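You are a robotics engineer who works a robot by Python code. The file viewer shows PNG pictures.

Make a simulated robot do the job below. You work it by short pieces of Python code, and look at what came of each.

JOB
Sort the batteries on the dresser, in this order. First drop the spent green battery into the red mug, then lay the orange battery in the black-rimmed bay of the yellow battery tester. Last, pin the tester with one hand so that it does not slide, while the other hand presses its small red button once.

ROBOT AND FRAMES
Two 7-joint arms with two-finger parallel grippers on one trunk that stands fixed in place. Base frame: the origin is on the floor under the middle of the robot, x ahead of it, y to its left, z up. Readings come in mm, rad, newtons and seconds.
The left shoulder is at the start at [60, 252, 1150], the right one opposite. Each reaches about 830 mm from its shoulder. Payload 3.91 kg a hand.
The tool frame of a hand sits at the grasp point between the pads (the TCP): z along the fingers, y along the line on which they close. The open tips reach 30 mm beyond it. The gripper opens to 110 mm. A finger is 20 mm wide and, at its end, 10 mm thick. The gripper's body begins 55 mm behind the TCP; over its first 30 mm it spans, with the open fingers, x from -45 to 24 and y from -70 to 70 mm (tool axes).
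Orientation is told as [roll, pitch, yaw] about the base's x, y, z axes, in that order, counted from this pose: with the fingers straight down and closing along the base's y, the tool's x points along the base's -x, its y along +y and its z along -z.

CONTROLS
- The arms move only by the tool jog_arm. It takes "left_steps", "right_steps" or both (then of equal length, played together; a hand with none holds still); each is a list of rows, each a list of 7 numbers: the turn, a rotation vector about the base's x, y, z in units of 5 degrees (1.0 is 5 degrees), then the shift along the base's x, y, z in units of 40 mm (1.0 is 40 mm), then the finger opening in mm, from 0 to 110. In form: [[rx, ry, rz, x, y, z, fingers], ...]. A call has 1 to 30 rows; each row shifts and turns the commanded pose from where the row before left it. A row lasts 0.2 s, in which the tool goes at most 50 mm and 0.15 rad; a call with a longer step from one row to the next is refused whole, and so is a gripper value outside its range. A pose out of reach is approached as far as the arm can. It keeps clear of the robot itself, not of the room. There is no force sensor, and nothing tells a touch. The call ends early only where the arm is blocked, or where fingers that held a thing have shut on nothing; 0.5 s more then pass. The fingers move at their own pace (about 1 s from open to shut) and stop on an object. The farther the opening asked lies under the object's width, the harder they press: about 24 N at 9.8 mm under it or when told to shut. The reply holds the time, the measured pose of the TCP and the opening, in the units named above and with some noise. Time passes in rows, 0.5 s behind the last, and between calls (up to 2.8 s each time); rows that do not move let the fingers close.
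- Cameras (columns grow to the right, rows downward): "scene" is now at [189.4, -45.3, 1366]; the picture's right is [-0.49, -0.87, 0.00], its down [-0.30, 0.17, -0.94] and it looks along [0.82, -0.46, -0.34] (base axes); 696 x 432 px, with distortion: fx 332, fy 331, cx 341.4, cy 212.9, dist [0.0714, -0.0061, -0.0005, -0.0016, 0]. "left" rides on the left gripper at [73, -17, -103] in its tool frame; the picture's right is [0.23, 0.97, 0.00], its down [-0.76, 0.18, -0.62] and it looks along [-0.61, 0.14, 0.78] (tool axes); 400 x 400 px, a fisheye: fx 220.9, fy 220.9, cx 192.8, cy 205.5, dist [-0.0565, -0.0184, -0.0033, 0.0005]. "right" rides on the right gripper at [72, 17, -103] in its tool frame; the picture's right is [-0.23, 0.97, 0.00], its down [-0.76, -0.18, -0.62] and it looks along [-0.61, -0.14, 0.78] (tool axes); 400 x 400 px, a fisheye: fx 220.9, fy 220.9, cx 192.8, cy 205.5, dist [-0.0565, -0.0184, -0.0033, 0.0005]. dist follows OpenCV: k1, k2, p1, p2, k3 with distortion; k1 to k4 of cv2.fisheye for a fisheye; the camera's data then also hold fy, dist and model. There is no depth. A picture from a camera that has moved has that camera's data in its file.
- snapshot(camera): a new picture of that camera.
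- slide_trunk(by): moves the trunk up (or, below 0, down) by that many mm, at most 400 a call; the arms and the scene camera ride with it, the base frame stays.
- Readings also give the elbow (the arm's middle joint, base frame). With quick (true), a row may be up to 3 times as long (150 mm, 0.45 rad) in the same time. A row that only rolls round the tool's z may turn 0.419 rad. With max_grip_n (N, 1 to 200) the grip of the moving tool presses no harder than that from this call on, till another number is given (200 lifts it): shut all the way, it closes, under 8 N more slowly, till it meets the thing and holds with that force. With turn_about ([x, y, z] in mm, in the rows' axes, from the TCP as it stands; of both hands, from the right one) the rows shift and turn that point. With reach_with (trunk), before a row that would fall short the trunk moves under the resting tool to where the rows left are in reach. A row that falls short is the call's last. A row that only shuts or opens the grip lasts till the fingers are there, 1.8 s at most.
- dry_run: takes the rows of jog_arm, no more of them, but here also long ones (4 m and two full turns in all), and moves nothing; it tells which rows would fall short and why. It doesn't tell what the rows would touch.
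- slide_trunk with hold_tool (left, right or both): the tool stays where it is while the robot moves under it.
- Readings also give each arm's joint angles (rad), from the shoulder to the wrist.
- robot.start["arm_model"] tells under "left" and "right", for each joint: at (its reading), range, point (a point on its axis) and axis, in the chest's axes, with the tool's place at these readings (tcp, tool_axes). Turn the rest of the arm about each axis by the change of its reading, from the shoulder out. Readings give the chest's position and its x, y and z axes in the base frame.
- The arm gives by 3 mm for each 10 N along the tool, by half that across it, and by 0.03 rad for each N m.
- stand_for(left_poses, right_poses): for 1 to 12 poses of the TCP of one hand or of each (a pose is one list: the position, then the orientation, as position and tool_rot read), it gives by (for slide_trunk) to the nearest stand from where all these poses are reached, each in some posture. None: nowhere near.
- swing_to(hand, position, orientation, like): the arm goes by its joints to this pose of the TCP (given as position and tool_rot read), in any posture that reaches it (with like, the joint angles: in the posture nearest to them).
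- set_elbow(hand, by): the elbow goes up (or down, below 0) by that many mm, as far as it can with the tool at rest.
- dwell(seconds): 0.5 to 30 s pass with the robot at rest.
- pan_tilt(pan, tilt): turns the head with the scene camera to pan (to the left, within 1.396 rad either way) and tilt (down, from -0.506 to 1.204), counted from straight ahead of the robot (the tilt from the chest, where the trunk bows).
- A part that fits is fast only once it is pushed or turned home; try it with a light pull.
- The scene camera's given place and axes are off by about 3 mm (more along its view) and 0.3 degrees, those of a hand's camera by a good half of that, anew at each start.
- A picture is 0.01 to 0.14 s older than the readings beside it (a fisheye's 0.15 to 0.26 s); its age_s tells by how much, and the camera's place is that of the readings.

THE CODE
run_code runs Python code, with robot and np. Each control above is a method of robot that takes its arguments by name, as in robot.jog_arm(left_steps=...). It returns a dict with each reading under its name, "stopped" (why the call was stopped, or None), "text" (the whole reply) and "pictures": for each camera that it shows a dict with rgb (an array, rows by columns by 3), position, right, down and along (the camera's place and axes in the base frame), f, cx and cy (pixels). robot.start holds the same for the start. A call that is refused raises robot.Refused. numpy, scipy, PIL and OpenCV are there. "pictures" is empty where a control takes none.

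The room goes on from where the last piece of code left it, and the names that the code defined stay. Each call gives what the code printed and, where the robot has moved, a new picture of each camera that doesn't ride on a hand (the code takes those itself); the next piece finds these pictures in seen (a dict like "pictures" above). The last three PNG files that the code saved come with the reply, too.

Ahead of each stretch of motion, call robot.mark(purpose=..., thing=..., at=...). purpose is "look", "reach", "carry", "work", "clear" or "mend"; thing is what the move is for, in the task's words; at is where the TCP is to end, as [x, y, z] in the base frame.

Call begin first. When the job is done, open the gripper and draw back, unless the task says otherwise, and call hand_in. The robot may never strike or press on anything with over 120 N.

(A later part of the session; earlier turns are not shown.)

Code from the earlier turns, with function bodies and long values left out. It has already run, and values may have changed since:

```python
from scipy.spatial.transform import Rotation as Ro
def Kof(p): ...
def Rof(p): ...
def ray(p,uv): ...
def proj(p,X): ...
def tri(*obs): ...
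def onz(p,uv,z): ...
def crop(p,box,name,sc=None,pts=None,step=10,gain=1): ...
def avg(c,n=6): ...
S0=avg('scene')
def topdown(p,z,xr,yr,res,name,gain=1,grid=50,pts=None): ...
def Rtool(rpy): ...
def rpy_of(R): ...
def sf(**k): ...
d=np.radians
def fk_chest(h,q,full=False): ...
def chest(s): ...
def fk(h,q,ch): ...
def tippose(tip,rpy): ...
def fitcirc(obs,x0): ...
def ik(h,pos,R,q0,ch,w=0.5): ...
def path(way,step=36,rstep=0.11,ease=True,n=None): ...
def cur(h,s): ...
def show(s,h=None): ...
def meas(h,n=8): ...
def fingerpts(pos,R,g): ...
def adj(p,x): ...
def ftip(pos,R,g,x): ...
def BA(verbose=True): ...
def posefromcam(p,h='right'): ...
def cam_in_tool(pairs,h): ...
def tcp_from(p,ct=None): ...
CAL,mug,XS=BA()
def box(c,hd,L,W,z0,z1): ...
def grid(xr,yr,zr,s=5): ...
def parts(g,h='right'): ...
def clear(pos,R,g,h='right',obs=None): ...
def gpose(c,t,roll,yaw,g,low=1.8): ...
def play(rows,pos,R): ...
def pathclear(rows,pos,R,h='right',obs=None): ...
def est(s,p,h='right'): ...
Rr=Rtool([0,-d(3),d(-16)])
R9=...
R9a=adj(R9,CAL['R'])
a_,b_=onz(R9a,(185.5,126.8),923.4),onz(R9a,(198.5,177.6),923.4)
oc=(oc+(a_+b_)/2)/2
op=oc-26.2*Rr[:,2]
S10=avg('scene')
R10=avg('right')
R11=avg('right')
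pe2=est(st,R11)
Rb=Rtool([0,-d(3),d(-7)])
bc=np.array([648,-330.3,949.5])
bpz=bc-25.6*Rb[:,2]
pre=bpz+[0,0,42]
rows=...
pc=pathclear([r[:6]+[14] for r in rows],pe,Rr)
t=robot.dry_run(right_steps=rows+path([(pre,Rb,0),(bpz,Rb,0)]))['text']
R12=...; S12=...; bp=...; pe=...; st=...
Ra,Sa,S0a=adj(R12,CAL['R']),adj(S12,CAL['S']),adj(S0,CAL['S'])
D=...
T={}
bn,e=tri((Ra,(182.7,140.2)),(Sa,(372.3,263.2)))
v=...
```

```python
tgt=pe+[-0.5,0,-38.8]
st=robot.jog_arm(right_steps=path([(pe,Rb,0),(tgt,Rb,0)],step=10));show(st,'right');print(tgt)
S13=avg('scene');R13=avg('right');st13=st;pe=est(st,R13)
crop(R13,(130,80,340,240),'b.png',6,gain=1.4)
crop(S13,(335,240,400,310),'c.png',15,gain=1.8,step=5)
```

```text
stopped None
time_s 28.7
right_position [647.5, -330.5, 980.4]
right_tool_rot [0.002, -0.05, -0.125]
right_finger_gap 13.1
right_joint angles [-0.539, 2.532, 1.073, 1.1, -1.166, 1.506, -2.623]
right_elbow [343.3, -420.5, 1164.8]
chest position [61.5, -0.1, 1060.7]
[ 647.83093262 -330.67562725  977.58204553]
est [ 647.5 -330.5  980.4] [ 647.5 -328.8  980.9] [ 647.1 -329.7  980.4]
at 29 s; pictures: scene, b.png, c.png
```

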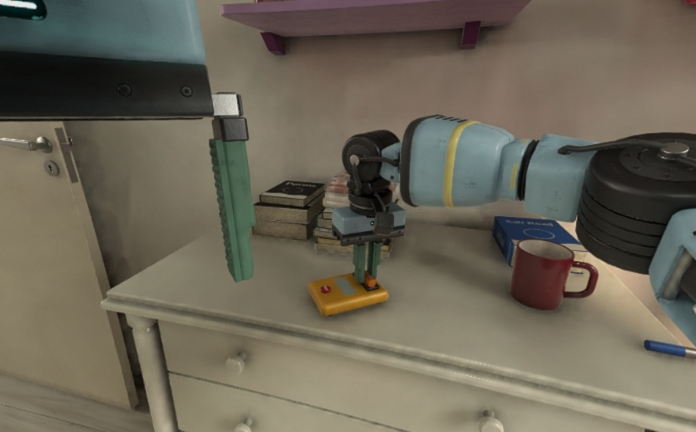

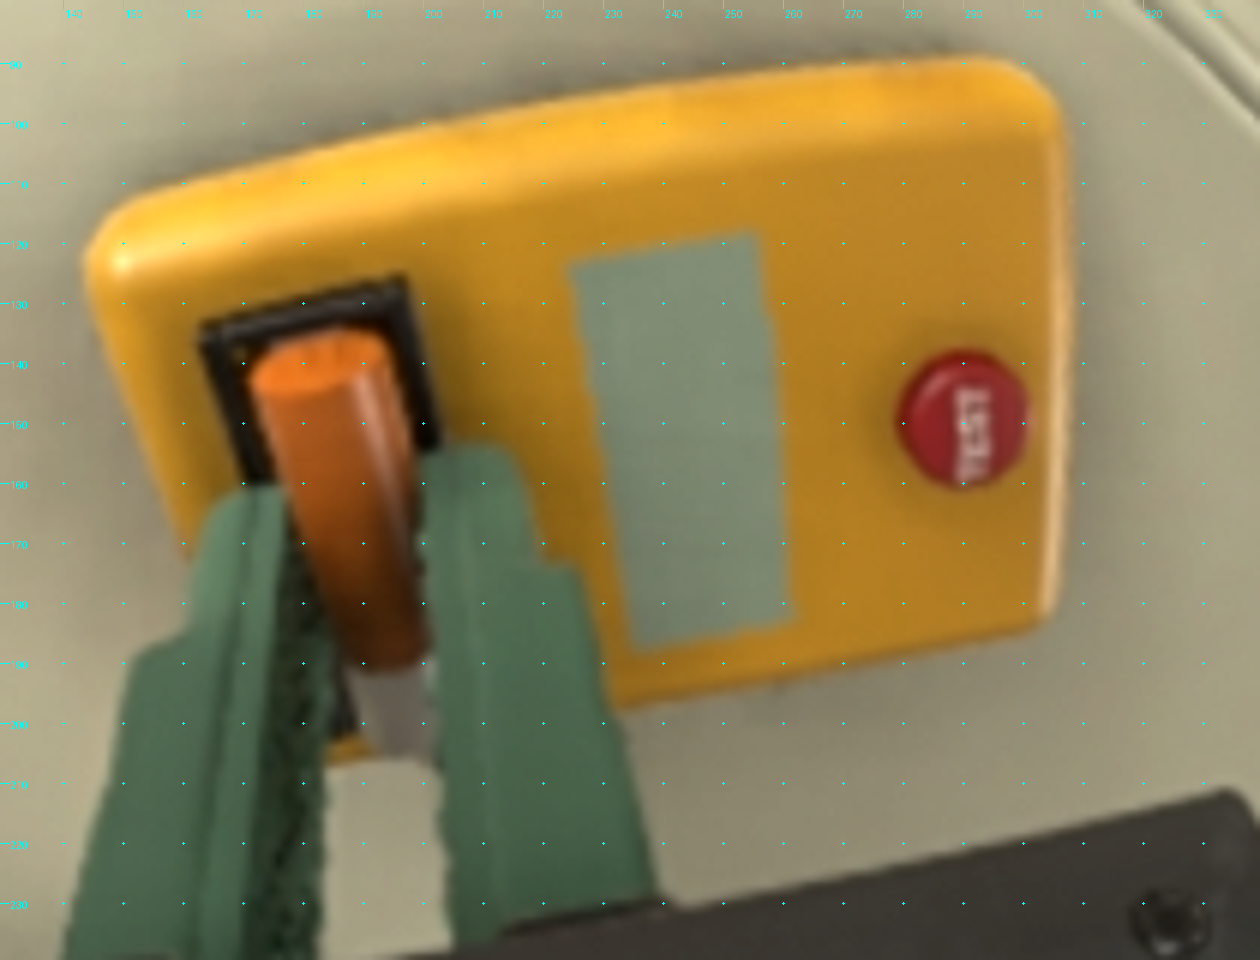

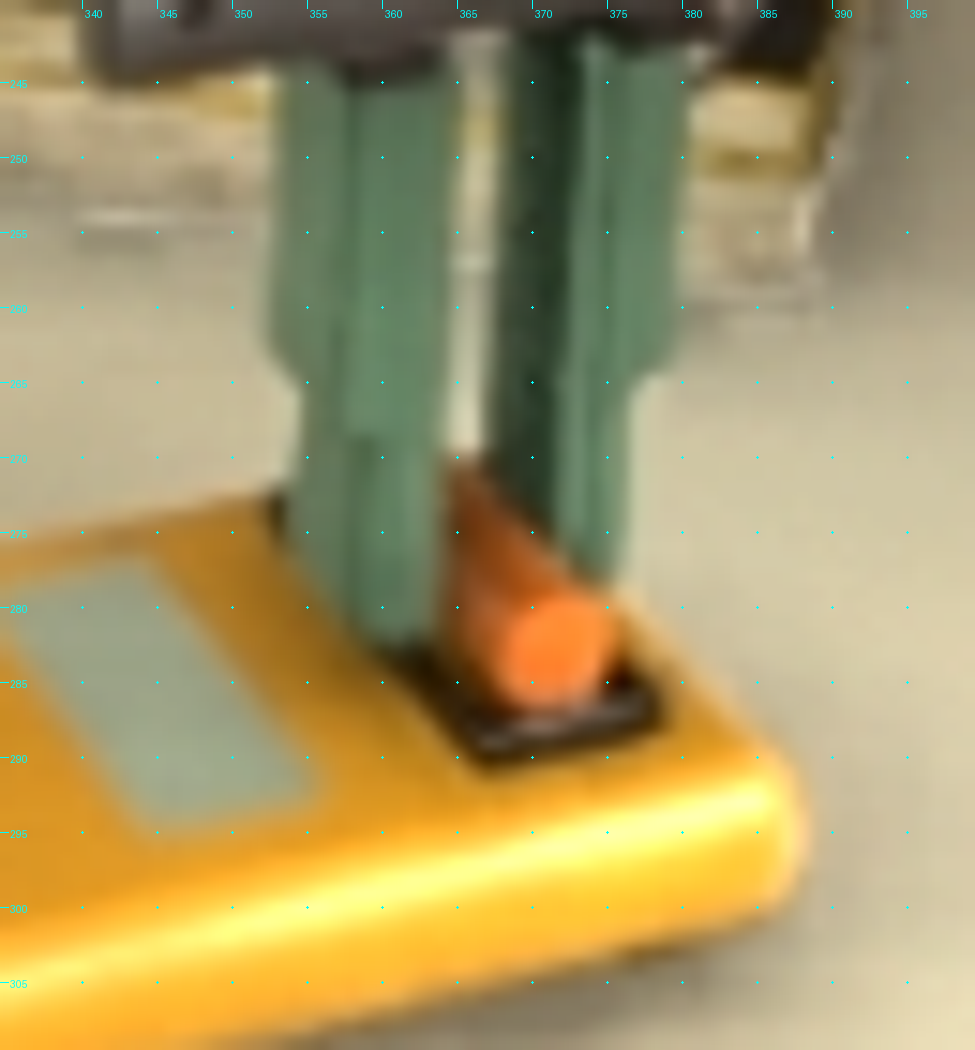

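```python
S13b=avg('scene');R13b=avg('right');print(tcp_from(R13b)[0],np.abs(R13b['rgb'].astype(float)-R13['rgb'])[80:240,130:340].max())
Ra,Sa=adj(R13b,CAL['R']),adj(S13b,CAL['S'])
D2={'d nR':((224,123.3),(356.5,293)),'d nL':((255.8,117.7),(343.8,295.7)),'bay nR':((162.3,133.6),(379,288)),'bay nL':((197.3,125),(366.5,291)),'bat':((182.7,140.2),(371.4,282.8))}
T2={}
for k,(a,b) in D2.items():
    T2[k],e=tri((Ra,a),(Sa,b));print(k,T2[k],e)
print('bat - bay near mid',T2['bat']-(T2['bay nR']+T2['bay nL'])/2)
crop(R13b,(150,115,215,165),'b.png',18,gain=2.2,step=5)
crop(S13b,(350,265,390,300),'c.png',25,gain=2.2,step=5)
```

```text
[ 647.49624653 -328.81345886  980.90220004] 4.0
d nR [ 626.5 -298.4  941.4] [0.3, 0.3]
d nL [ 628.9 -276.   941.8] [0.2, 0.2]
bay nR [ 619.1 -339.1  942.5] [0.0, 0.0]
bay nL [ 621.6 -315.3  942.6] [0.1, 0.1]
bat [ 624.  -326.2  953.9] [0.1, 0.1]
bat - bay near mid [ 3.65  1.   11.35]
at 29 s; pictures: b.png, c.png
```

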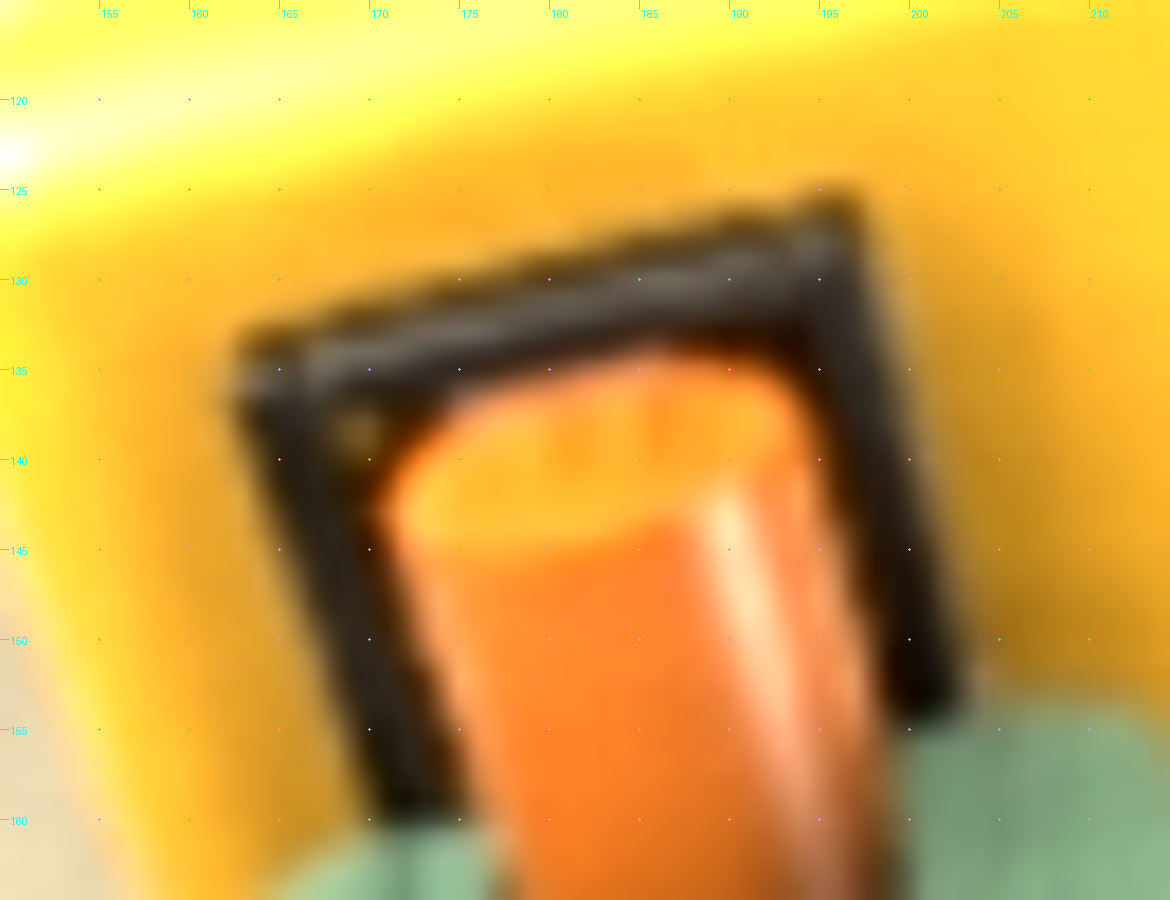

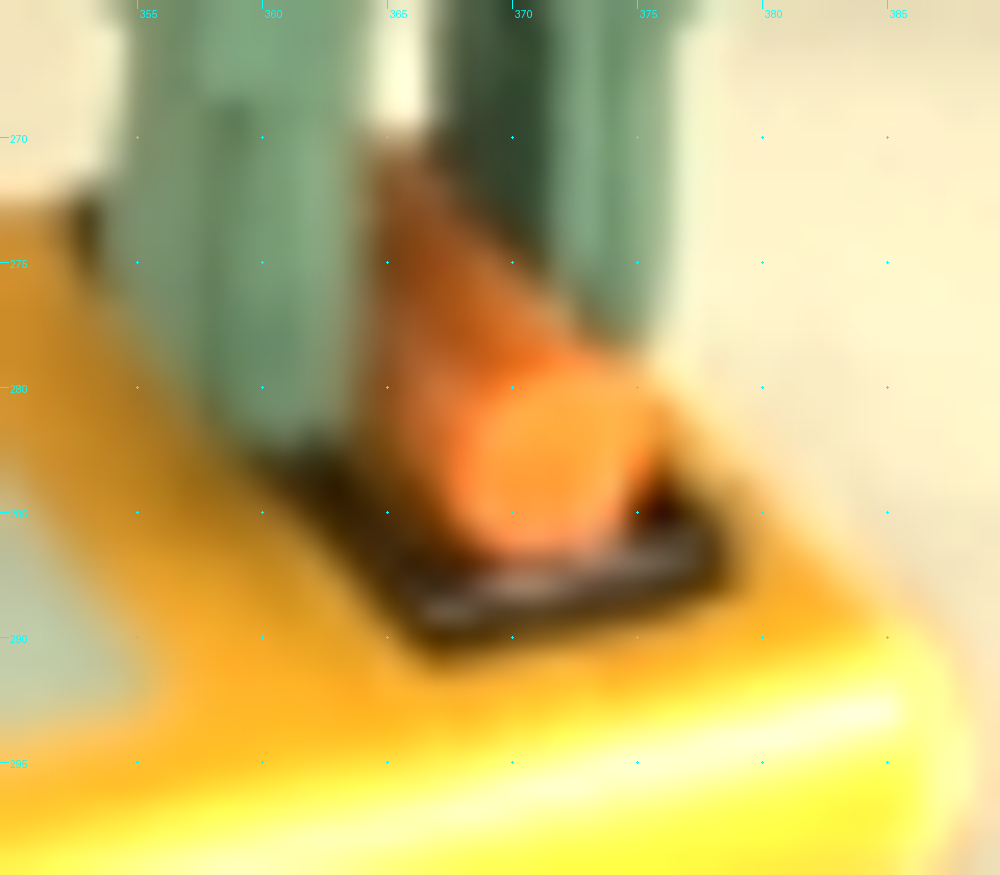

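```python
st=robot.jog_arm(right_steps=[[0,0,0,0.8/40,-1.2/40,-0.3/40,0],[0,0,0,0,0,-1.9/40,0]]);show(st,'right')
S14=avg('scene');R14=avg('right');st14=st;pe=est(st,R14)
crop(R14,(150,115,265,215),'b.png',10,gain=1.8,step=5)
crop(S14,(340,265,390,300),'c.png',22,gain=2.0,step=5)
```

```text
stopped None
time_s 29.3
right_position [648.5, -331.8, 979.5]
right_tool_rot [0.002, -0.05, -0.125]
right_finger_gap 13.1
right_joint angles [-0.541, 2.529, 1.072, 1.1, -1.166, 1.504, -2.628]
right_elbow [344.3, -419.9, 1163.0]
chest position [61.5, -0.1, 1060.7]
est [ 648.5 -331.8  979.5] [ 647.9 -330.1  977.9] [ 647.  -331.3  978.9]
at 29 s; pictures: scene, b.png, c.png
```

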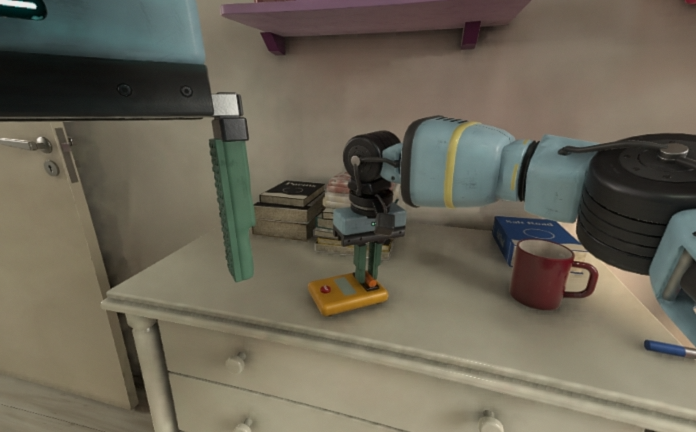

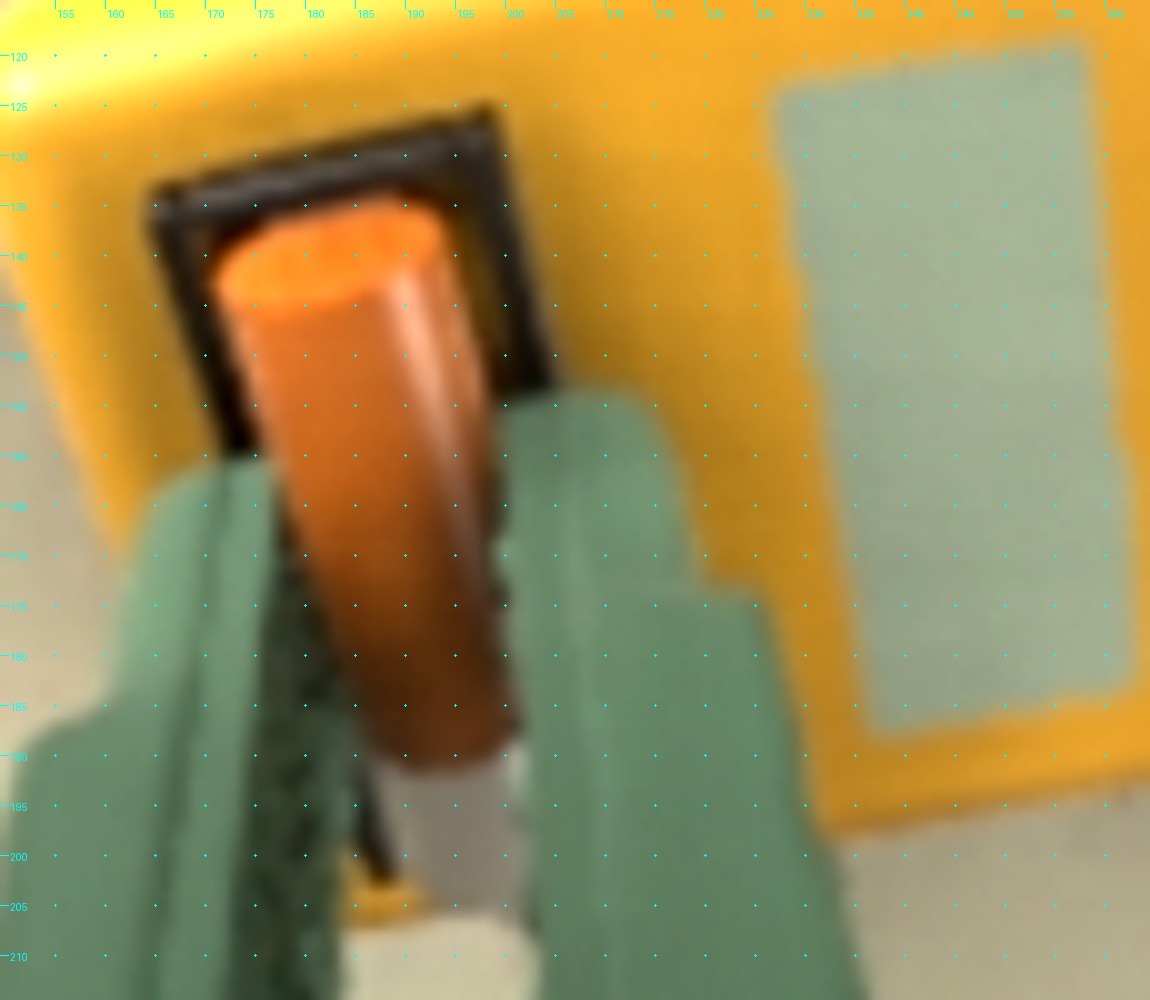

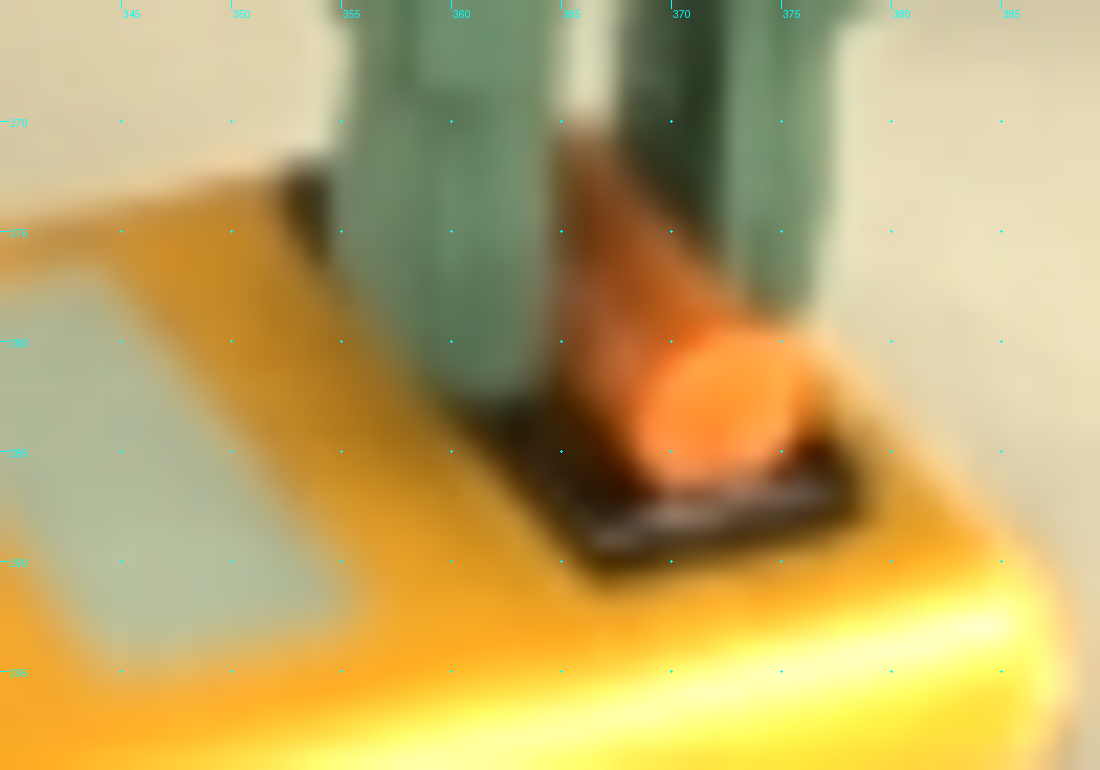

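```python
up=pe+[0,0,42]
robot.mark(purpose='clear',thing='orange battery',at=[float(x) for x in up])
st=robot.jog_arm(right_steps=[[0,0,0,0,0,0,24]]+path([(pe,Rb,24),(up,Rb,24)],step=14));show(st,'right')
S15=avg('scene');R15=avg('right');L15=avg('left');st15=st;pe=est(st,R15)
crop(R15,(140,60,340,220),'b.png',7,gain=1.3)
crop(S15,(295,235,405,325),'c.png',11,gain=1.6,step=5)
```

```text
stopped None
time_s 30.9
right_position [647.7, -332.7, 1019.4]
right_tool_rot [0.002, -0.05, -0.125]
right_finger_gap 24.4
right_joint angles [-0.49, 2.562, 1.077, 1.026, -1.136, 1.58, -2.663]
right_elbow [342.7, -412.2, 1180.9]
chest position [61.4, -0.0, 1060.7]
est [ 647.7 -332.7 1019.4] [ 646.7 -331.5 1018.6] [ 647.3 -332.2 1019.8]
at 31 s; pictures: scene, b.png, c.png
```

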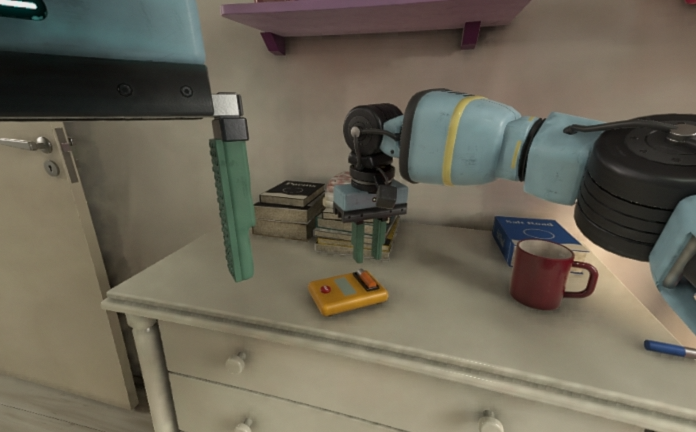

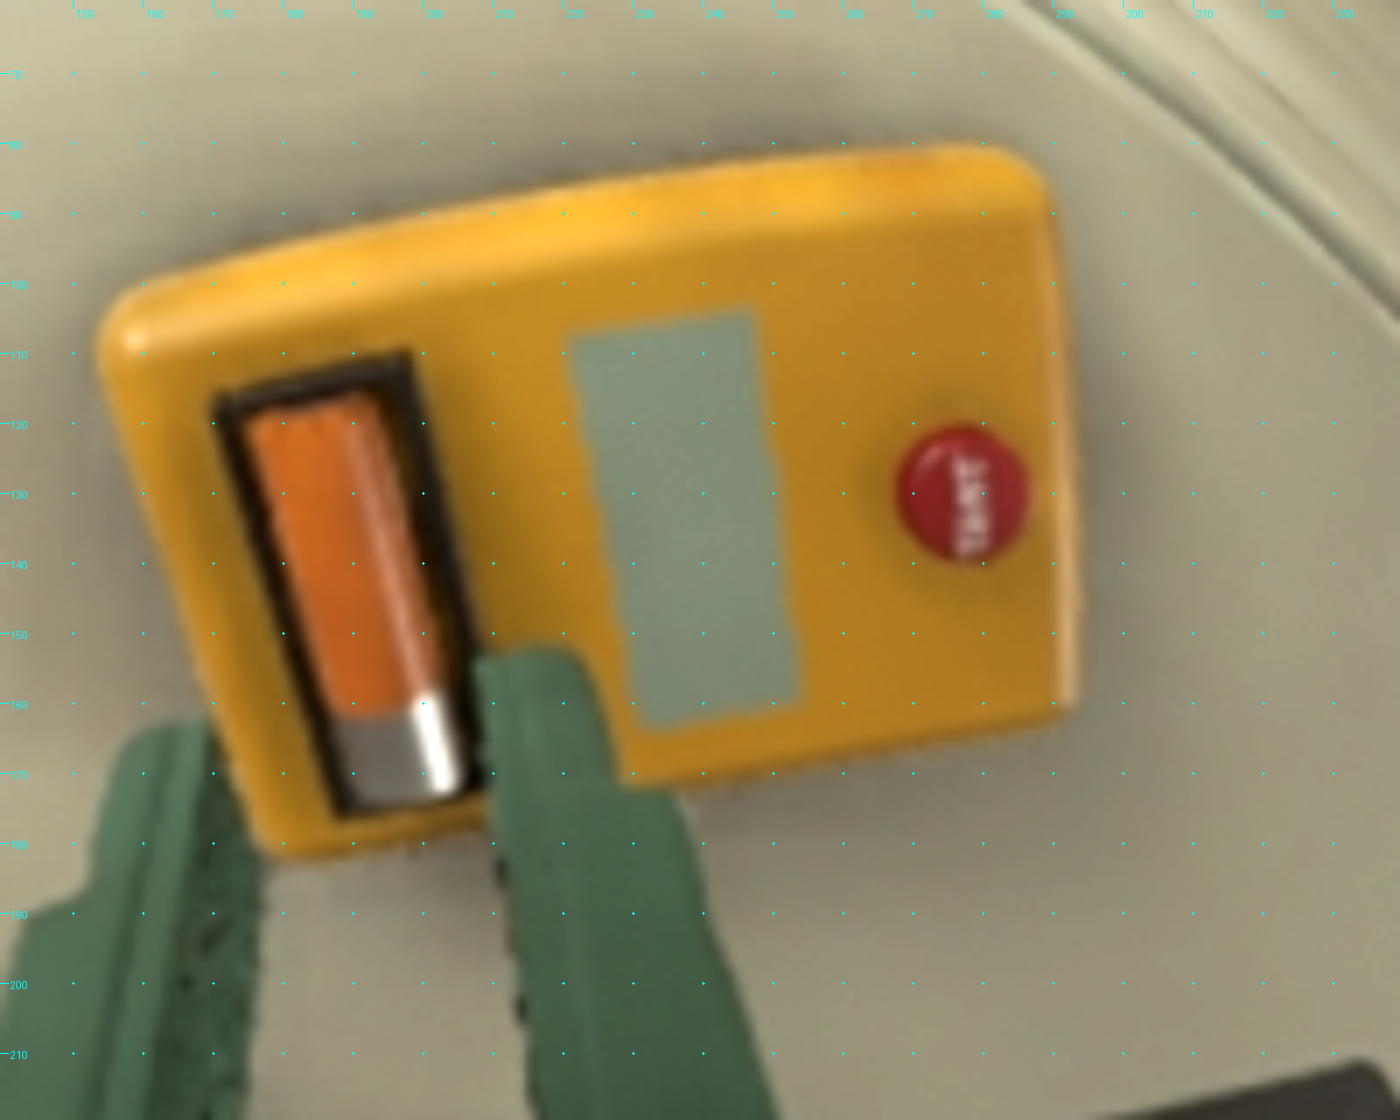

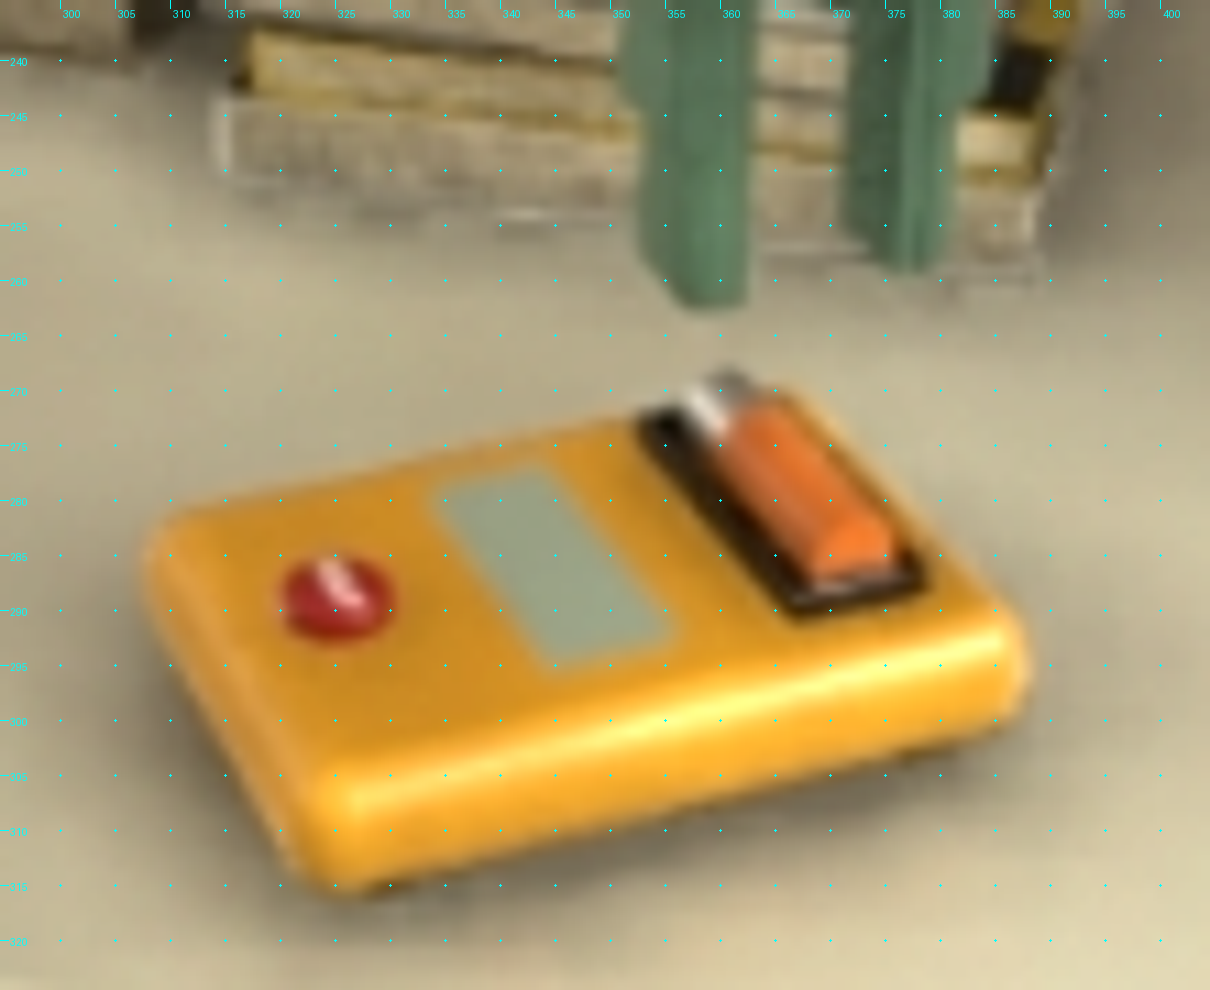

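```python
Ra,Sa=adj(R15,CAL['R']),adj(S15,CAL['S'])
print('bat',tri((Ra,(183.8,117.8)),(Sa,(372,285))),tri((Ra,(196.8,171.5)),(Sa,(359.8,271.5))),'btn',tri((Ra,(278.2,131.6)),(Sa,(325.4,287.2))))
peR=pe.copy();CH=chest(st);show(st,'left')
pl,Rl0=cur('left',st)
def edgepose(c,t,yaw,roll=0):
    R=Rtool([0,-d(t),d(yaw)])@Ro.from_euler('z',d(roll)).as_matrix();return np.array(c,float)-R@np.array([10,0,30]),R
def track(h,rows,pos,R,q):
    q=np.array(q);em=0
    for p_,R_,g_ in play(rows,pos,R):
        q,e=ik(h,p_,R_,q,CH);em=max(em,e)
    return q,em
for c in [(629,-258,942.8),(657.4,-256,944)]:
  for t in [50,58,66]:
    for yaw in [-42,-55,-68]:
        pp,RR=edgepose(c,t,yaw)
        rows=path([(pl,Rl0,110),(pp+[0,0,30],RR,0),(pp,RR,0)])
        q,e=ik('left',pp,RR,st['left_joint angles'],CH)
        print(c,t,yaw,q.round(2),round(e,1),len(rows),robot.dry_run(left_steps=rows)['text'][:330])
```

```text
bat (array([ 623. , -328. ,  949.5]), [0.7, 0.7]) (array([ 677. , -336.8,  945.6]), [0.0, 0.0]) btn (array([ 658.1, -256.1,  948.3]), [0.8, 0.8])
stopped None
time_s 30.9
left_position [399.2, -15.4, 1193.7]
left_tool_rot [0.001, 0.113, 0.001]
left_finger_gap 109.9
left_joint angles [2.728, 0.084, -1.288, 1.302, 2.217, -2.012, 1.47]
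left_elbow [352.3, 247.7, 1237.7]
chest position [61.4, -0.0, 1060.7]
(629, -258, 942.8) 50 -42 [ 2.36 -0.28 -1.75  1.    1.3  -0.77  0.79] 0.0 15 left hand would fall short: row 4, 5, 6, 7, 8 (row 4: the arm would meet the robot's body; short by 11.0 mm and 0.017 rad; no clear posture reaches the last pose from here; it does with the tool turned by [-0.122, 0.105, -0.192] rad about the base axes; with reach_with the robot looks for a place from which the rows are in reach
(629, -258, 942.8) 50 -55 [ 2.28 -0.22 -1.64  0.97  1.47 -0.72  0.35] 0.0 16 left hand would fall short: row 5, 6, 7, 9 (row 5: the arm would meet the robot's body; short by 35.0 mm and 0.105 rad; another posture of the arm reaches the last pose; with reach_with the robot looks for a place from which the rows are in reach)
(629, -258, 942.8) 50 -68 [ 2.18 -0.23 -1.47  0.84  1.66 -0.8  -0.16] 0.0 18 left hand would fall short: row 5, 6, 7, 8, 9, 10 (row 5: the arm would meet the robot's body; short by 11.0 mm and 0.035 rad; another posture of the arm reaches the last pose; with reach_with the robot looks for a place from which the rows are in reach)
(629, -258, 942.8) 58 -42 [ 2.32 -0.21 -1.75  1.15  0.99 -0.7   1.04] 0.0 16 left hand would fall short: row 5, 6, 7, 9 (row 5: the arm would meet the robot's body; short by 24.0 mm and 0.07 rad; another posture of the arm reaches the last pose; with reach_with the robot looks for a place from which the rows are in reach)
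(629, -258, 942.8) 58 -55 [ 2.26 -0.15 -1.68  1.11  1.25 -0.57  0.57] 0.0 17 left hand would fall short: row 6, 7, 8 (row 6: the arm would meet the robot's body; short by 31.0 mm and 0.105 rad; another posture of the arm reaches the last pose; with reach_with the robot looks for a place from which the rows are in reach)
(629, -258, 942.8) 58 -68 [ 2.13 -0.14 -1.47  0.99  1.58 -0.64 -0.1 ] 0.0 19 left hand would fall short: row 7, 8, 9 (row 7: the arm would meet the robot's body; short by 28.0 mm and 0.105 rad; another posture of the arm reaches the last pose; with reach_with the robot looks for a place from which the rows are in reach)
(629, -258, 942.8) 66 -42 [ 2.23 -0.16 -1.71  1.25  0.64 -0.71  1.24] 0.0 17 left hand would fall short: row 6, 7, 8 (row 6: the arm would meet the robot's body; short by 31.0 mm and 0.105 rad; another posture of the arm reaches the last pose; with reach_with the robot looks for a place from which the rows are in reach)
(629, -258, 942.8) 66 -55 [ 2.17 -0.09 -1.64  1.22  0.91 -0.49  0.8 ] 0.0 18 left hand would fall short: row 7, 8, 9 (row 7: the arm would meet the robot's body; short by 10.0 mm and 0.035 rad; another posture of the arm reaches the last pose; with reach_with the robot looks for a place from which the rows are in reach)
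(629, -258, 942.8) 66 -68 [ 2.08 -0.08 -1.49  1.09  1.51 -0.47 -0.05] 0.0 20 left hand would fall short: row 9 (row 9: the arm would meet the robot's body; short by 22.0 mm and 0.087 rad; another posture of the arm reaches the last pose; with reach_with the robot looks for a place from which the rows are in reach)
(657.4, -256, 944) 50 -42 [ 2.33 -0.32 -1.75  0.83  1.41 -0.74  0.61] 0.0 15 left hand would fall short: row 4, 5, 6, 7, 8 (row 4: the arm would meet the robot's body; short by 21.0 mm and 0.052 rad; no clear posture reaches the last pose from here; it does with the tool turned by [-0.175, -0.192, 0.0] rad about the base axes; with reach_with the robot looks for a place from which the rows are in reach)
(657.4, -256, 944) 50 -55 [ 2.25 -0.29 -1.61  0.77  1.58 -0.73  0.15] 0.0 16 left hand would fall short: row 5, 6, 7, 8, 9 (row 5: the arm would meet the robot's body; short by 39.0 mm and 0.105 rad; no clear posture reaches the last pose from here; it does with the tool turned by [-0.087, -0.209, 0.14] rad about the base axes; with reach_with the robot looks for a place from which the rows are in reach)
(657.4, -256, 944) 50 -68 [ 2.18 -0.33 -1.43  0.57  1.78 -0.84 -0.39] 0.0 18 left hand would fall short: row 5, 6, 7, 8, 9, 10 (row 5: the arm would meet the robot's body; short by 23.0 mm and 0.07 rad; no clear posture reaches the last pose from here; it does with the tool turned by [-0.122, -0.175, 0.14] rad about the base axes; with reach_with the robot looks for a place from which the rows are in rea
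(657.4, -256, 944) 58 -42 [ 2.32 -0.25 -1.78  1.01  1.11 -0.63  0.91] 0.0 16 left hand would fall short: row 5, 6, 7, 9 (row 5: the arm would meet the robot's body; short by 38.0 mm and 0.105 rad; another posture of the arm reaches the last pose; with reach_with the robot looks for a place from which the rows are in reach)
(657.4, -256, 944) 58 -55 [ 2.23 -0.19 -1.66  0.95  1.41 -0.55  0.35] 0.0 17 left hand would fall short: row 5, 6, 7, 9 (row 5: the arm would meet the robot's body; short by 21.0 mm and 0.052 rad; another posture of the arm reaches the last pose; with reach_with the robot looks for a place from which the rows are in reach)
(657.4, -256, 944) 58 -68 [ 2.11 -0.21 -1.41  0.79  1.69 -0.68 -0.31] 0.0 19 left hand would fall short: row 6, 7, 8, 9 (row 6: the arm would meet the robot's body; short by 31.0 mm and 0.105 rad; another posture of the arm reaches the last pose; with reach_with the robot looks for a place from which the rows are in reach)
(657.4, -256, 944) 66 -42 [ 2.23 -0.18 -1.72  1.13  0.73 -0.62  1.15] 0.0 17 left hand would fall short: row 5, 6, 7, 9 (row 5: the arm would meet the robot's body; short by 12.0 mm and 0.035 rad; another posture of the arm reaches the last pose; with reach_with the robot looks for a place from which the rows are in reach)
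(657.4, -256, 944) 66 -55 [ 2.2  -0.13 -1.69  1.07  1.11 -0.41  0.63] 0.0 18 left hand would fall short: row 6, 7, 9 (row 6: the arm would meet the robot's body; short by 21.0 mm and 0.07 rad; another posture of the arm reaches the last pose; with reach_with the robot looks for a place from which the rows are in reach)
(657.4, -256, 944) 66 -68 [ 2.04 -0.14 -1.38  0.91  1.64 -0.53 -0.3 ] 0.0 20 left hand would fall short: row 7, 8, 9 (row 7: the arm would meet the robot's body; short by 9.0 mm and 0.035 rad; another posture of the arm reaches the last pose; with reach_with the robot looks for a place from which the rows are in reach)
at 31 s; pictures: scene
```

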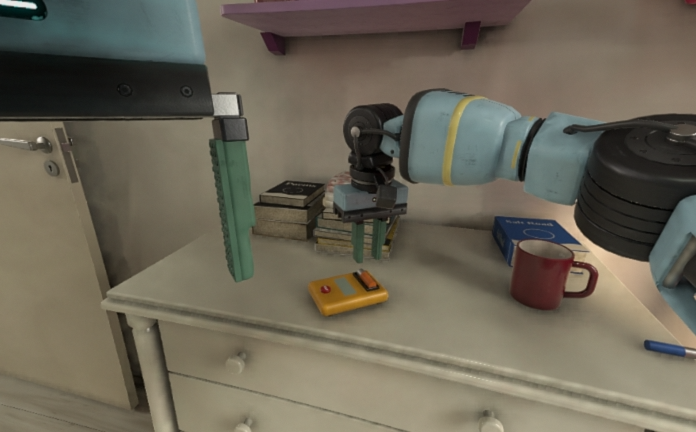

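```python
q0=np.array(st['left_joint angles'])
def jway(h,q0,q1,start,end,g0,g1,n=5):
    w=[(start[0],start[1],g0)]
    for u in np.linspace(0,1,n+1)[1:-1]:
        p_,R_,_=fk(h,q0+(q1-q0)*u,CH);w.append((p_,Ro.from_matrix(R_).as_matrix(),g0+(g1-g0)*min(1,u*1.5)))
    return w+[(end[0],end[1],g1)]
for c in [(629,-258,942.8)]:
  for t in [54,60,66]:
    for yaw in [-45,-58]:
        pp,RR=edgepose(c,t,yaw);pr=pp+[-8,10,30]
        q,e=ik('left',pr,RR,q0,CH)
        w=jway('left',q0,q,(pl,Rl0),(pr,RR),110,0)
        rows=path(w)+path([(pr,RR,0),(pp,RR,0)])
        print(c,t,yaw,q.round(2),[x[0].round() for x in w],len(rows),'\n   ',robot.dry_run(left_steps=rows)['text'])
print(fk('left',q,CH)[2].round())
```

```text
(629, -258, 942.8) 54 -45 [ 2.38 -0.18 -1.7   1.15  1.21 -0.75  0.83] [array([ 399.,  -15., 1194.]), array([ 456.,  -68., 1142.]), array([ 513., -114., 1097.]), array([ 561., -155., 1059.]), array([ 595., -194., 1027.]), array([ 608., -235.,  999.])] 18 
    every row is in reach
(629, -258, 942.8) 54 -58 [ 2.29 -0.13 -1.59  1.1   1.43 -0.69  0.35] [array([ 399.,  -15., 1194.]), array([ 452.,  -70., 1146.]), array([ 505., -119., 1102.]), array([ 553., -160., 1063.]), array([ 590., -198., 1029.]), array([ 611., -232.,  999.])] 19 
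    every row is in reach
(629, -258, 942.8) 60 -45 [ 2.33 -0.13 -1.69  1.25  0.98 -0.71  1.  ] [array([ 399.,  -15., 1194.]), array([ 463.,  -66., 1139.]), array([ 525., -108., 1094.]), array([ 575., -148., 1057.]), array([ 604., -189., 1026.]), array([ 606., -233.,  996.])] 19 
    every row is in reach
(629, -258, 942.8) 60 -58 [ 2.27 -0.08 -1.62  1.2   1.28 -0.57  0.5 ] [array([ 399.,  -15., 1194.]), array([ 458.,  -70., 1142.]), array([ 516., -117., 1097.]), array([ 565., -158., 1059.]), array([ 598., -195., 1026.]), array([ 610., -230.,  996.])] 20 
    every row is in reach
(629, -258, 942.8) 66 -45 [ 2.26 -0.1  -1.65  1.33  0.73 -0.7   1.14] [array([ 399.,  -15., 1194.]), array([ 471.,  -63., 1136.]), array([ 538., -102., 1089.]), array([ 589., -141., 1053.]), array([ 613., -184., 1024.]), array([ 604., -231.,  994.])] 20 
    every row is in reach
(629, -258, 942.8) 66 -58 [ 2.22 -0.04 -1.61  1.27  1.06 -0.5   0.67] [array([ 399.,  -15., 1194.]), array([ 466.,  -69., 1139.]), array([ 530., -114., 1093.]), array([ 581., -154., 1055.]), array([ 609., -191., 1024.]), array([ 609., -228.,  994.])] 21 
    every row is in reach
[[  78.  182. 1050.]
 [  78.  252. 1050.]
 [ 178.  248. 1057.]
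 [ 409.  208. 1074.]
 [ 463.  121. 1075.]
 [ 517.  -81. 1071.]
 [ 543. -124. 1049.]]
at 31 s; pictures: scene
```

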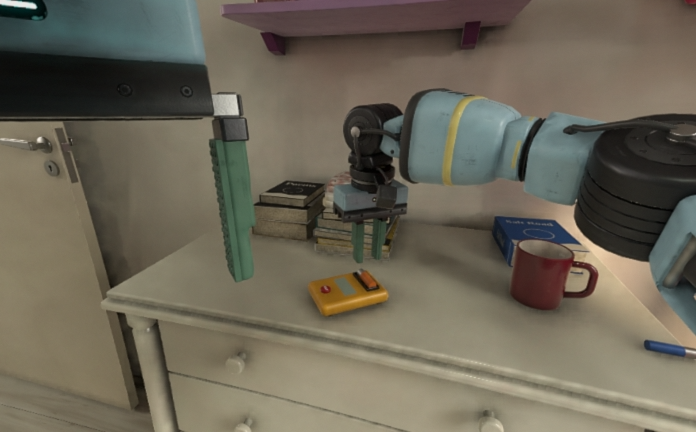

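```python
from scipy.spatial import cKDTree
def cloud(pos,R,g,h): return {k:v@R.T+pos for k,v in parts(g,h).items()}
def mutual(pl_,Rl_,gl,pr_,Rr_,gr):
    A=cloud(pl_,Rl_,gl,'left');B=cloud(pr_,Rr_,gr,'right');out={}
    for a,X in A.items():
        tr=cKDTree(X)
        for b,Y in B.items():
            m=tr.query(Y,distance_upper_bound=50)[0].min()
            if m<50: out['L'+a+'/R'+b]=round(float(m))
    return out
btn=np.array([657.6,-256,948.3])
for c in [(630,-272,942.8),(630,-282,942.8)]:
  for t,yaw in [(60,-52),(65,-52),(65,-45)]:
    pp,RR=edgepose(c,t,yaw);pr=pp+[-8,10,30]
    q,e=ik('left',pr,RR,q0,CH);rows=path(jway('left',q0,q,(pl,Rl0),(pr,RR),110,0))+path([(pr,RR,0),(pp-[0,0,4],RR,0)])
    print(c,t,yaw,robot.dry_run(left_steps=rows)['text'][:120])
    for rpy in [(0,0,-7),(0,0,-45),(6,0,-45),(0,0,10),(6,3,-7)]:
        R_=Rtool(d(np.array(rpy)));p_=btn-[0,0,5]-30*R_[:,2];qq,e=ik('right',p_,R_,st['right_joint angles'],CH)
        print('    ',rpy,mutual(pp,RR,0,p_,R_,0),qq.round(2),round(e,1))
```

```text
(630, -272, 942.8) 60 -52 every row is in reach
     (0, 0, -7) {'Lfing/Rfing': 4, 'Lfing/Rbody': 40, 'Lbody/Rfing': 32, 'Lbody/Rbody': 0, 'Lbody/Rwrist': 43, 'Lbody/Rcam': 4, 'Lwrist/Rbody': 41, 'Lwrist/Rwrist': 41, 'Lwrist/Rcam': 12} [-0.8   2.57  1.57  1.15 -1.47  1.68 -2.44] 16.9
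     (0, 0, -45) {'Lfing/Rfing': 4, 'Lfing/Rbody': 43, 'Lbody/Rfing': 38, 'Lbody/Rbody': 19, 'Lbody/Rcam': 1, 'Lwrist/Rcam': 5} [-0.8   2.57  1.57  1.15 -1.47  1.68 -1.77] 16.9
     (6, 0, -45) {'Lfing/Rfing': 2, 'Lfing/Rbody': 41, 'Lbody/Rfing': 39, 'Lbody/Rbody': 20, 'Lbody/Rcam': 2, 'Lwrist/Rcam': 7} [-0.8   2.57  1.57  1.13 -1.44  1.63 -1.79] 1.0
     (0, 0, 10) {'Lfing/Rfing': 8, 'Lfing/Rbody': 32, 'Lbody/Rfing': 32, 'Lbody/Rbody': 1, 'Lbody/Rwrist': 45, 'Lbody/Rcam': 12, 'Lwrist/Rbody': 35, 'Lwrist/Rwrist': 43, 'Lwrist/Rcam': 29} [-0.8   2.57  1.57  1.15 -1.47  1.68 -2.74] 16.9
     (6, 3, -7) {'Lfing/Rfing': 4, 'Lfing/Rbody': 46, 'Lbody/Rfing': 41, 'Lbody/Rbody': 1, 'Lbody/Rcam': 17, 'Lwrist/Rcam': 26} [-0.81  2.57  1.57  1.07 -1.37  1.67 -2.5 ] 14.8
(630, -272, 942.8) 65 -52 every row is in reach
     (0, 0, -7) {'Lfing/Rfing': 5, 'Lfing/Rbody': 46, 'Lbody/Rfing': 39, 'Lbody/Rbody': 1, 'Lbody/Rcam': 15, 'Lwrist/Rcam': 23} [-0.8   2.57  1.57  1.15 -1.47  1.68 -2.44] 16.9
     (0, 0, -45) {'Lfing/Rfing': 5, 'Lfing/Rbody': 48, 'Lbody/Rfing': 45, 'Lbody/Rbody': 27, 'Lbody/Rcam': 12, 'Lwrist/Rcam': 16} [-0.8   2.57  1.57  1.15 -1.47  1.68 -1.77] 16.9
     (6, 0, -45) {'Lfing/Rfing': 2, 'Lfing/Rbody': 46, 'Lbody/Rfing': 46, 'Lbody/Rbody': 28, 'Lbody/Rcam': 14, 'Lwrist/Rcam': 18} [-0.8   2.57  1.57  1.13 -1.44  1.63 -1.79] 1.0
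     (0, 0, 10) {'Lfing/Rfing': 8, 'Lfing/Rbody': 38, 'Lbody/Rfing': 39, 'Lbody/Rbody': 0, 'Lbody/Rcam': 22, 'Lwrist/Rbody': 46, 'Lwrist/Rcam': 40} [-0.8   2.57  1.57  1.15 -1.47  1.68 -2.74] 16.9
     (6, 3, -7) {'Lfing/Rfing': 4, 'Lbody/Rfing': 48, 'Lbody/Rbody': 7, 'Lbody/Rcam': 29, 'Lwrist/Rcam': 37} [-0.81  2.57  1.57  1.07 -1.37  1.67 -2.5 ] 14.8
(630, -272, 942.8) 65 -45 every row is in reach
     (0, 0, -7) {'Lfing/Rfing': 5, 'Lfing/Rbody': 48, 'Lbody/Rfing': 44, 'Lbody/Rbody': 2, 'Lbody/Rcam': 15, 'Lwrist/Rcam': 22} [-0.8   2.57  1.57  1.15 -1.47  1.68 -2.44] 16.9
     (0, 0, -45) {'Lfing/Rfing': 5, 'Lfing/Rbody': 49, 'Lbody/Rbody': 36, 'Lbody/Rcam': 15, 'Lwrist/Rcam': 23} [-0.8   2.57  1.57  1.15 -1.47  1.68 -1.77] 16.9
     (6, 0, -45) {'Lfing/Rfing': 3, 'Lfing/Rbody': 45, 'Lbody/Rbody': 36, 'Lbody/Rcam': 15, 'Lwrist/Rcam': 23} [-0.8   2.57  1.57  1.13 -1.44  1.63 -1.79] 1.0
     (0, 0, 10) {'Lfing/Rfing': 7, 'Lfing/Rbody': 43, 'Lbody/Rfing': 43, 'Lbody/Rbody': 0, 'Lbody/Rcam': 21, 'Lwrist/Rcam': 36} [-0.8   2.57  1.57  1.15 -1.47  1.68 -2.74] 16.9
     (6, 3, -7) {'Lfing/Rfing': 4, 'Lbody/Rbody': 11, 'Lbody/Rcam': 28, 'Lwrist/Rcam': 36} [-0.81  2.57  1.57  1.07 -1.37  1.67 -2.5 ] 14.8
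(630, -282, 942.8) 60 -52 every row is in reach
     (0, 0, -7) {'Lfing/Rfing': 8, 'Lfing/Rbody': 39, 'Lbody/Rfing': 24, 'Lbody/Rbody': 0, 'Lbody/Rwrist': 39, 'Lbody/Rcam': 2, 'Lwrist/Rbody': 36, 'Lwrist/Rwrist': 35, 'Lwrist/Rcam': 4} [-0.8   2.57  1.57  1.15 -1.47  1.68 -2.44] 16.9
     (0, 0, -45) {'Lfing/Rfing': 5, 'Lfing/Rbody': 40, 'Lbody/Rfing': 30, 'Lbody/Rbody': 13, 'Lbody/Rwrist': 48, 'Lbody/Rcam': 1, 'Lwrist/Rcam': 1} [-0.8   2.57  1.57  1.15 -1.47  1.68 -1.77] 16.9
     (6, 0, -45) {'Lfing/Rfing': 2, 'Lfing/Rbody': 37, 'Lbody/Rfing': 31, 'Lbody/Rbody': 12, 'Lbody/Rwrist': 49, 'Lbody/Rcam': 2, 'Lwrist/Rcam': 2} [-0.8   2.57  1.57  1.13 -1.44  1.63 -1.79] 1.0
     (0, 0, 10) {'Lfing/Rfing': 11, 'Lfing/Rbody': 33, 'Lbody/Rfing': 24, 'Lbody/Rbody': 0, 'Lbody/Rwrist': 41, 'Lbody/Rcam': 8, 'Lwrist/Rbody': 27, 'Lwrist/Rwrist': 37, 'Lwrist/Rcam': 21} [-0.8   2.57  1.57  1.15 -1.47  1.68 -2.74] 16.9
     (6, 3, -7) {'Lfing/Rfing': 8, 'Lfing/Rbody': 45, 'Lbody/Rfing': 33, 'Lbody/Rbody': 1, 'Lbody/Rcam': 13, 'Lwrist/Rbody': 48, 'Lwrist/Rcam': 18} [-0.81  2.57  1.57  1.07 -1.37  1.67 -2.5 ] 14.8
(630, -282, 942.8) 65 -52 every row is in reach
     (0, 0, -7) {'Lfing/Rfing': 9, 'Lfing/Rbody': 45, 'Lbody/Rfing': 31, 'Lbody/Rbody': 1, 'Lbody/Rcam': 12, 'Lwrist/Rbody': 46, 'Lwrist/Rwrist': 49, 'Lwrist/Rcam': 15} [-0.8   2.57  1.57  1.15 -1.47  1.68 -2.44] 16.9
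     (0, 0, -45) {'Lfing/Rfing': 5, 'Lfing/Rbody': 45, 'Lbody/Rfing': 37, 'Lbody/Rbody': 20, 'Lbody/Rcam': 9, 'Lwrist/Rcam': 9} [-0.8   2.57  1.57  1.15 -1.47  1.68 -1.77] 16.9
     (6, 0, -45) {'Lfing/Rfing': 3, 'Lfing/Rbody': 42, 'Lbody/Rfing': 39, 'Lbody/Rbody': 21, 'Lbody/Rcam': 11, 'Lwrist/Rcam': 11} [-0.8   2.57  1.57  1.13 -1.44  1.63 -1.79] 1.0
     (0, 0, 10) {'Lfing/Rfing': 11, 'Lfing/Rbody': 39, 'Lbody/Rfing': 31, 'Lbody/Rbody': 1, 'Lbody/Rcam': 19, 'Lwrist/Rbody': 38, 'Lwrist/Rcam': 32} [-0.8   2.57  1.57  1.15 -1.47  1.68 -2.74] 16.9
     (6, 3, -7) {'Lfing/Rfing': 8, 'Lbody/Rfing': 40, 'Lbody/Rbody': 4, 'Lbody/Rcam': 25, 'Lwrist/Rcam': 30} [-0.81  2.57  1.57  1.07 -1.37  1.67 -2.5 ] 14.8
(630, -282, 942.8) 65 -45 every row is in reach
     (0, 0, -7) {'Lfing/Rfing': 9, 'Lfing/Rbody': 48, 'Lbody/Rfing': 36, 'Lbody/Rbody': 1, 'Lbody/Rcam': 12, 'Lwrist/Rcam': 15} [-0.8   2.57  1.57  1.15 -1.47  1.68 -2.44] 16.9
     (0, 0, -45) {'Lfing/Rfing': 6, 'Lfing/Rbody': 46, 'Lbody/Rfing': 44, 'Lbody/Rbody': 29, 'Lbody/Rcam': 12, 'Lwrist/Rcam': 16} [-0.8   2.57  1.57  1.15 -1.47  1.68 -1.77] 16.9
     (6, 0, -45) {'Lfing/Rfing': 4, 'Lfing/Rbody': 41, 'Lbody/Rfing': 44, 'Lbody/Rbody': 29, 'Lbody/Rcam': 12, 'Lwrist/Rcam': 16} [-0.8   2.57  1.57  1.13 -1.44  1.63 -1.79] 1.0
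     (0, 0, 10) {'Lfing/Rfing': 10, 'Lfing/Rbody': 44, 'Lbody/Rfing': 36, 'Lbody/Rbody': 0, 'Lbody/Rcam': 18, 'Lwrist/Rbody': 44, 'Lwrist/Rcam': 29} [-0.8   2.57  1.57  1.15 -1.47  1.68 -2.74] 16.9
     (6, 3, -7) {'Lfing/Rfing': 8, 'Lbody/Rfing': 45, 'Lbody/Rbody': 8, 'Lbody/Rcam': 25, 'Lwrist/Rcam': 29} [-0.81  2.57  1.57  1.07 -1.37  1.67 -2.5 ] 14.8
at 31 s; pictures: scene
```

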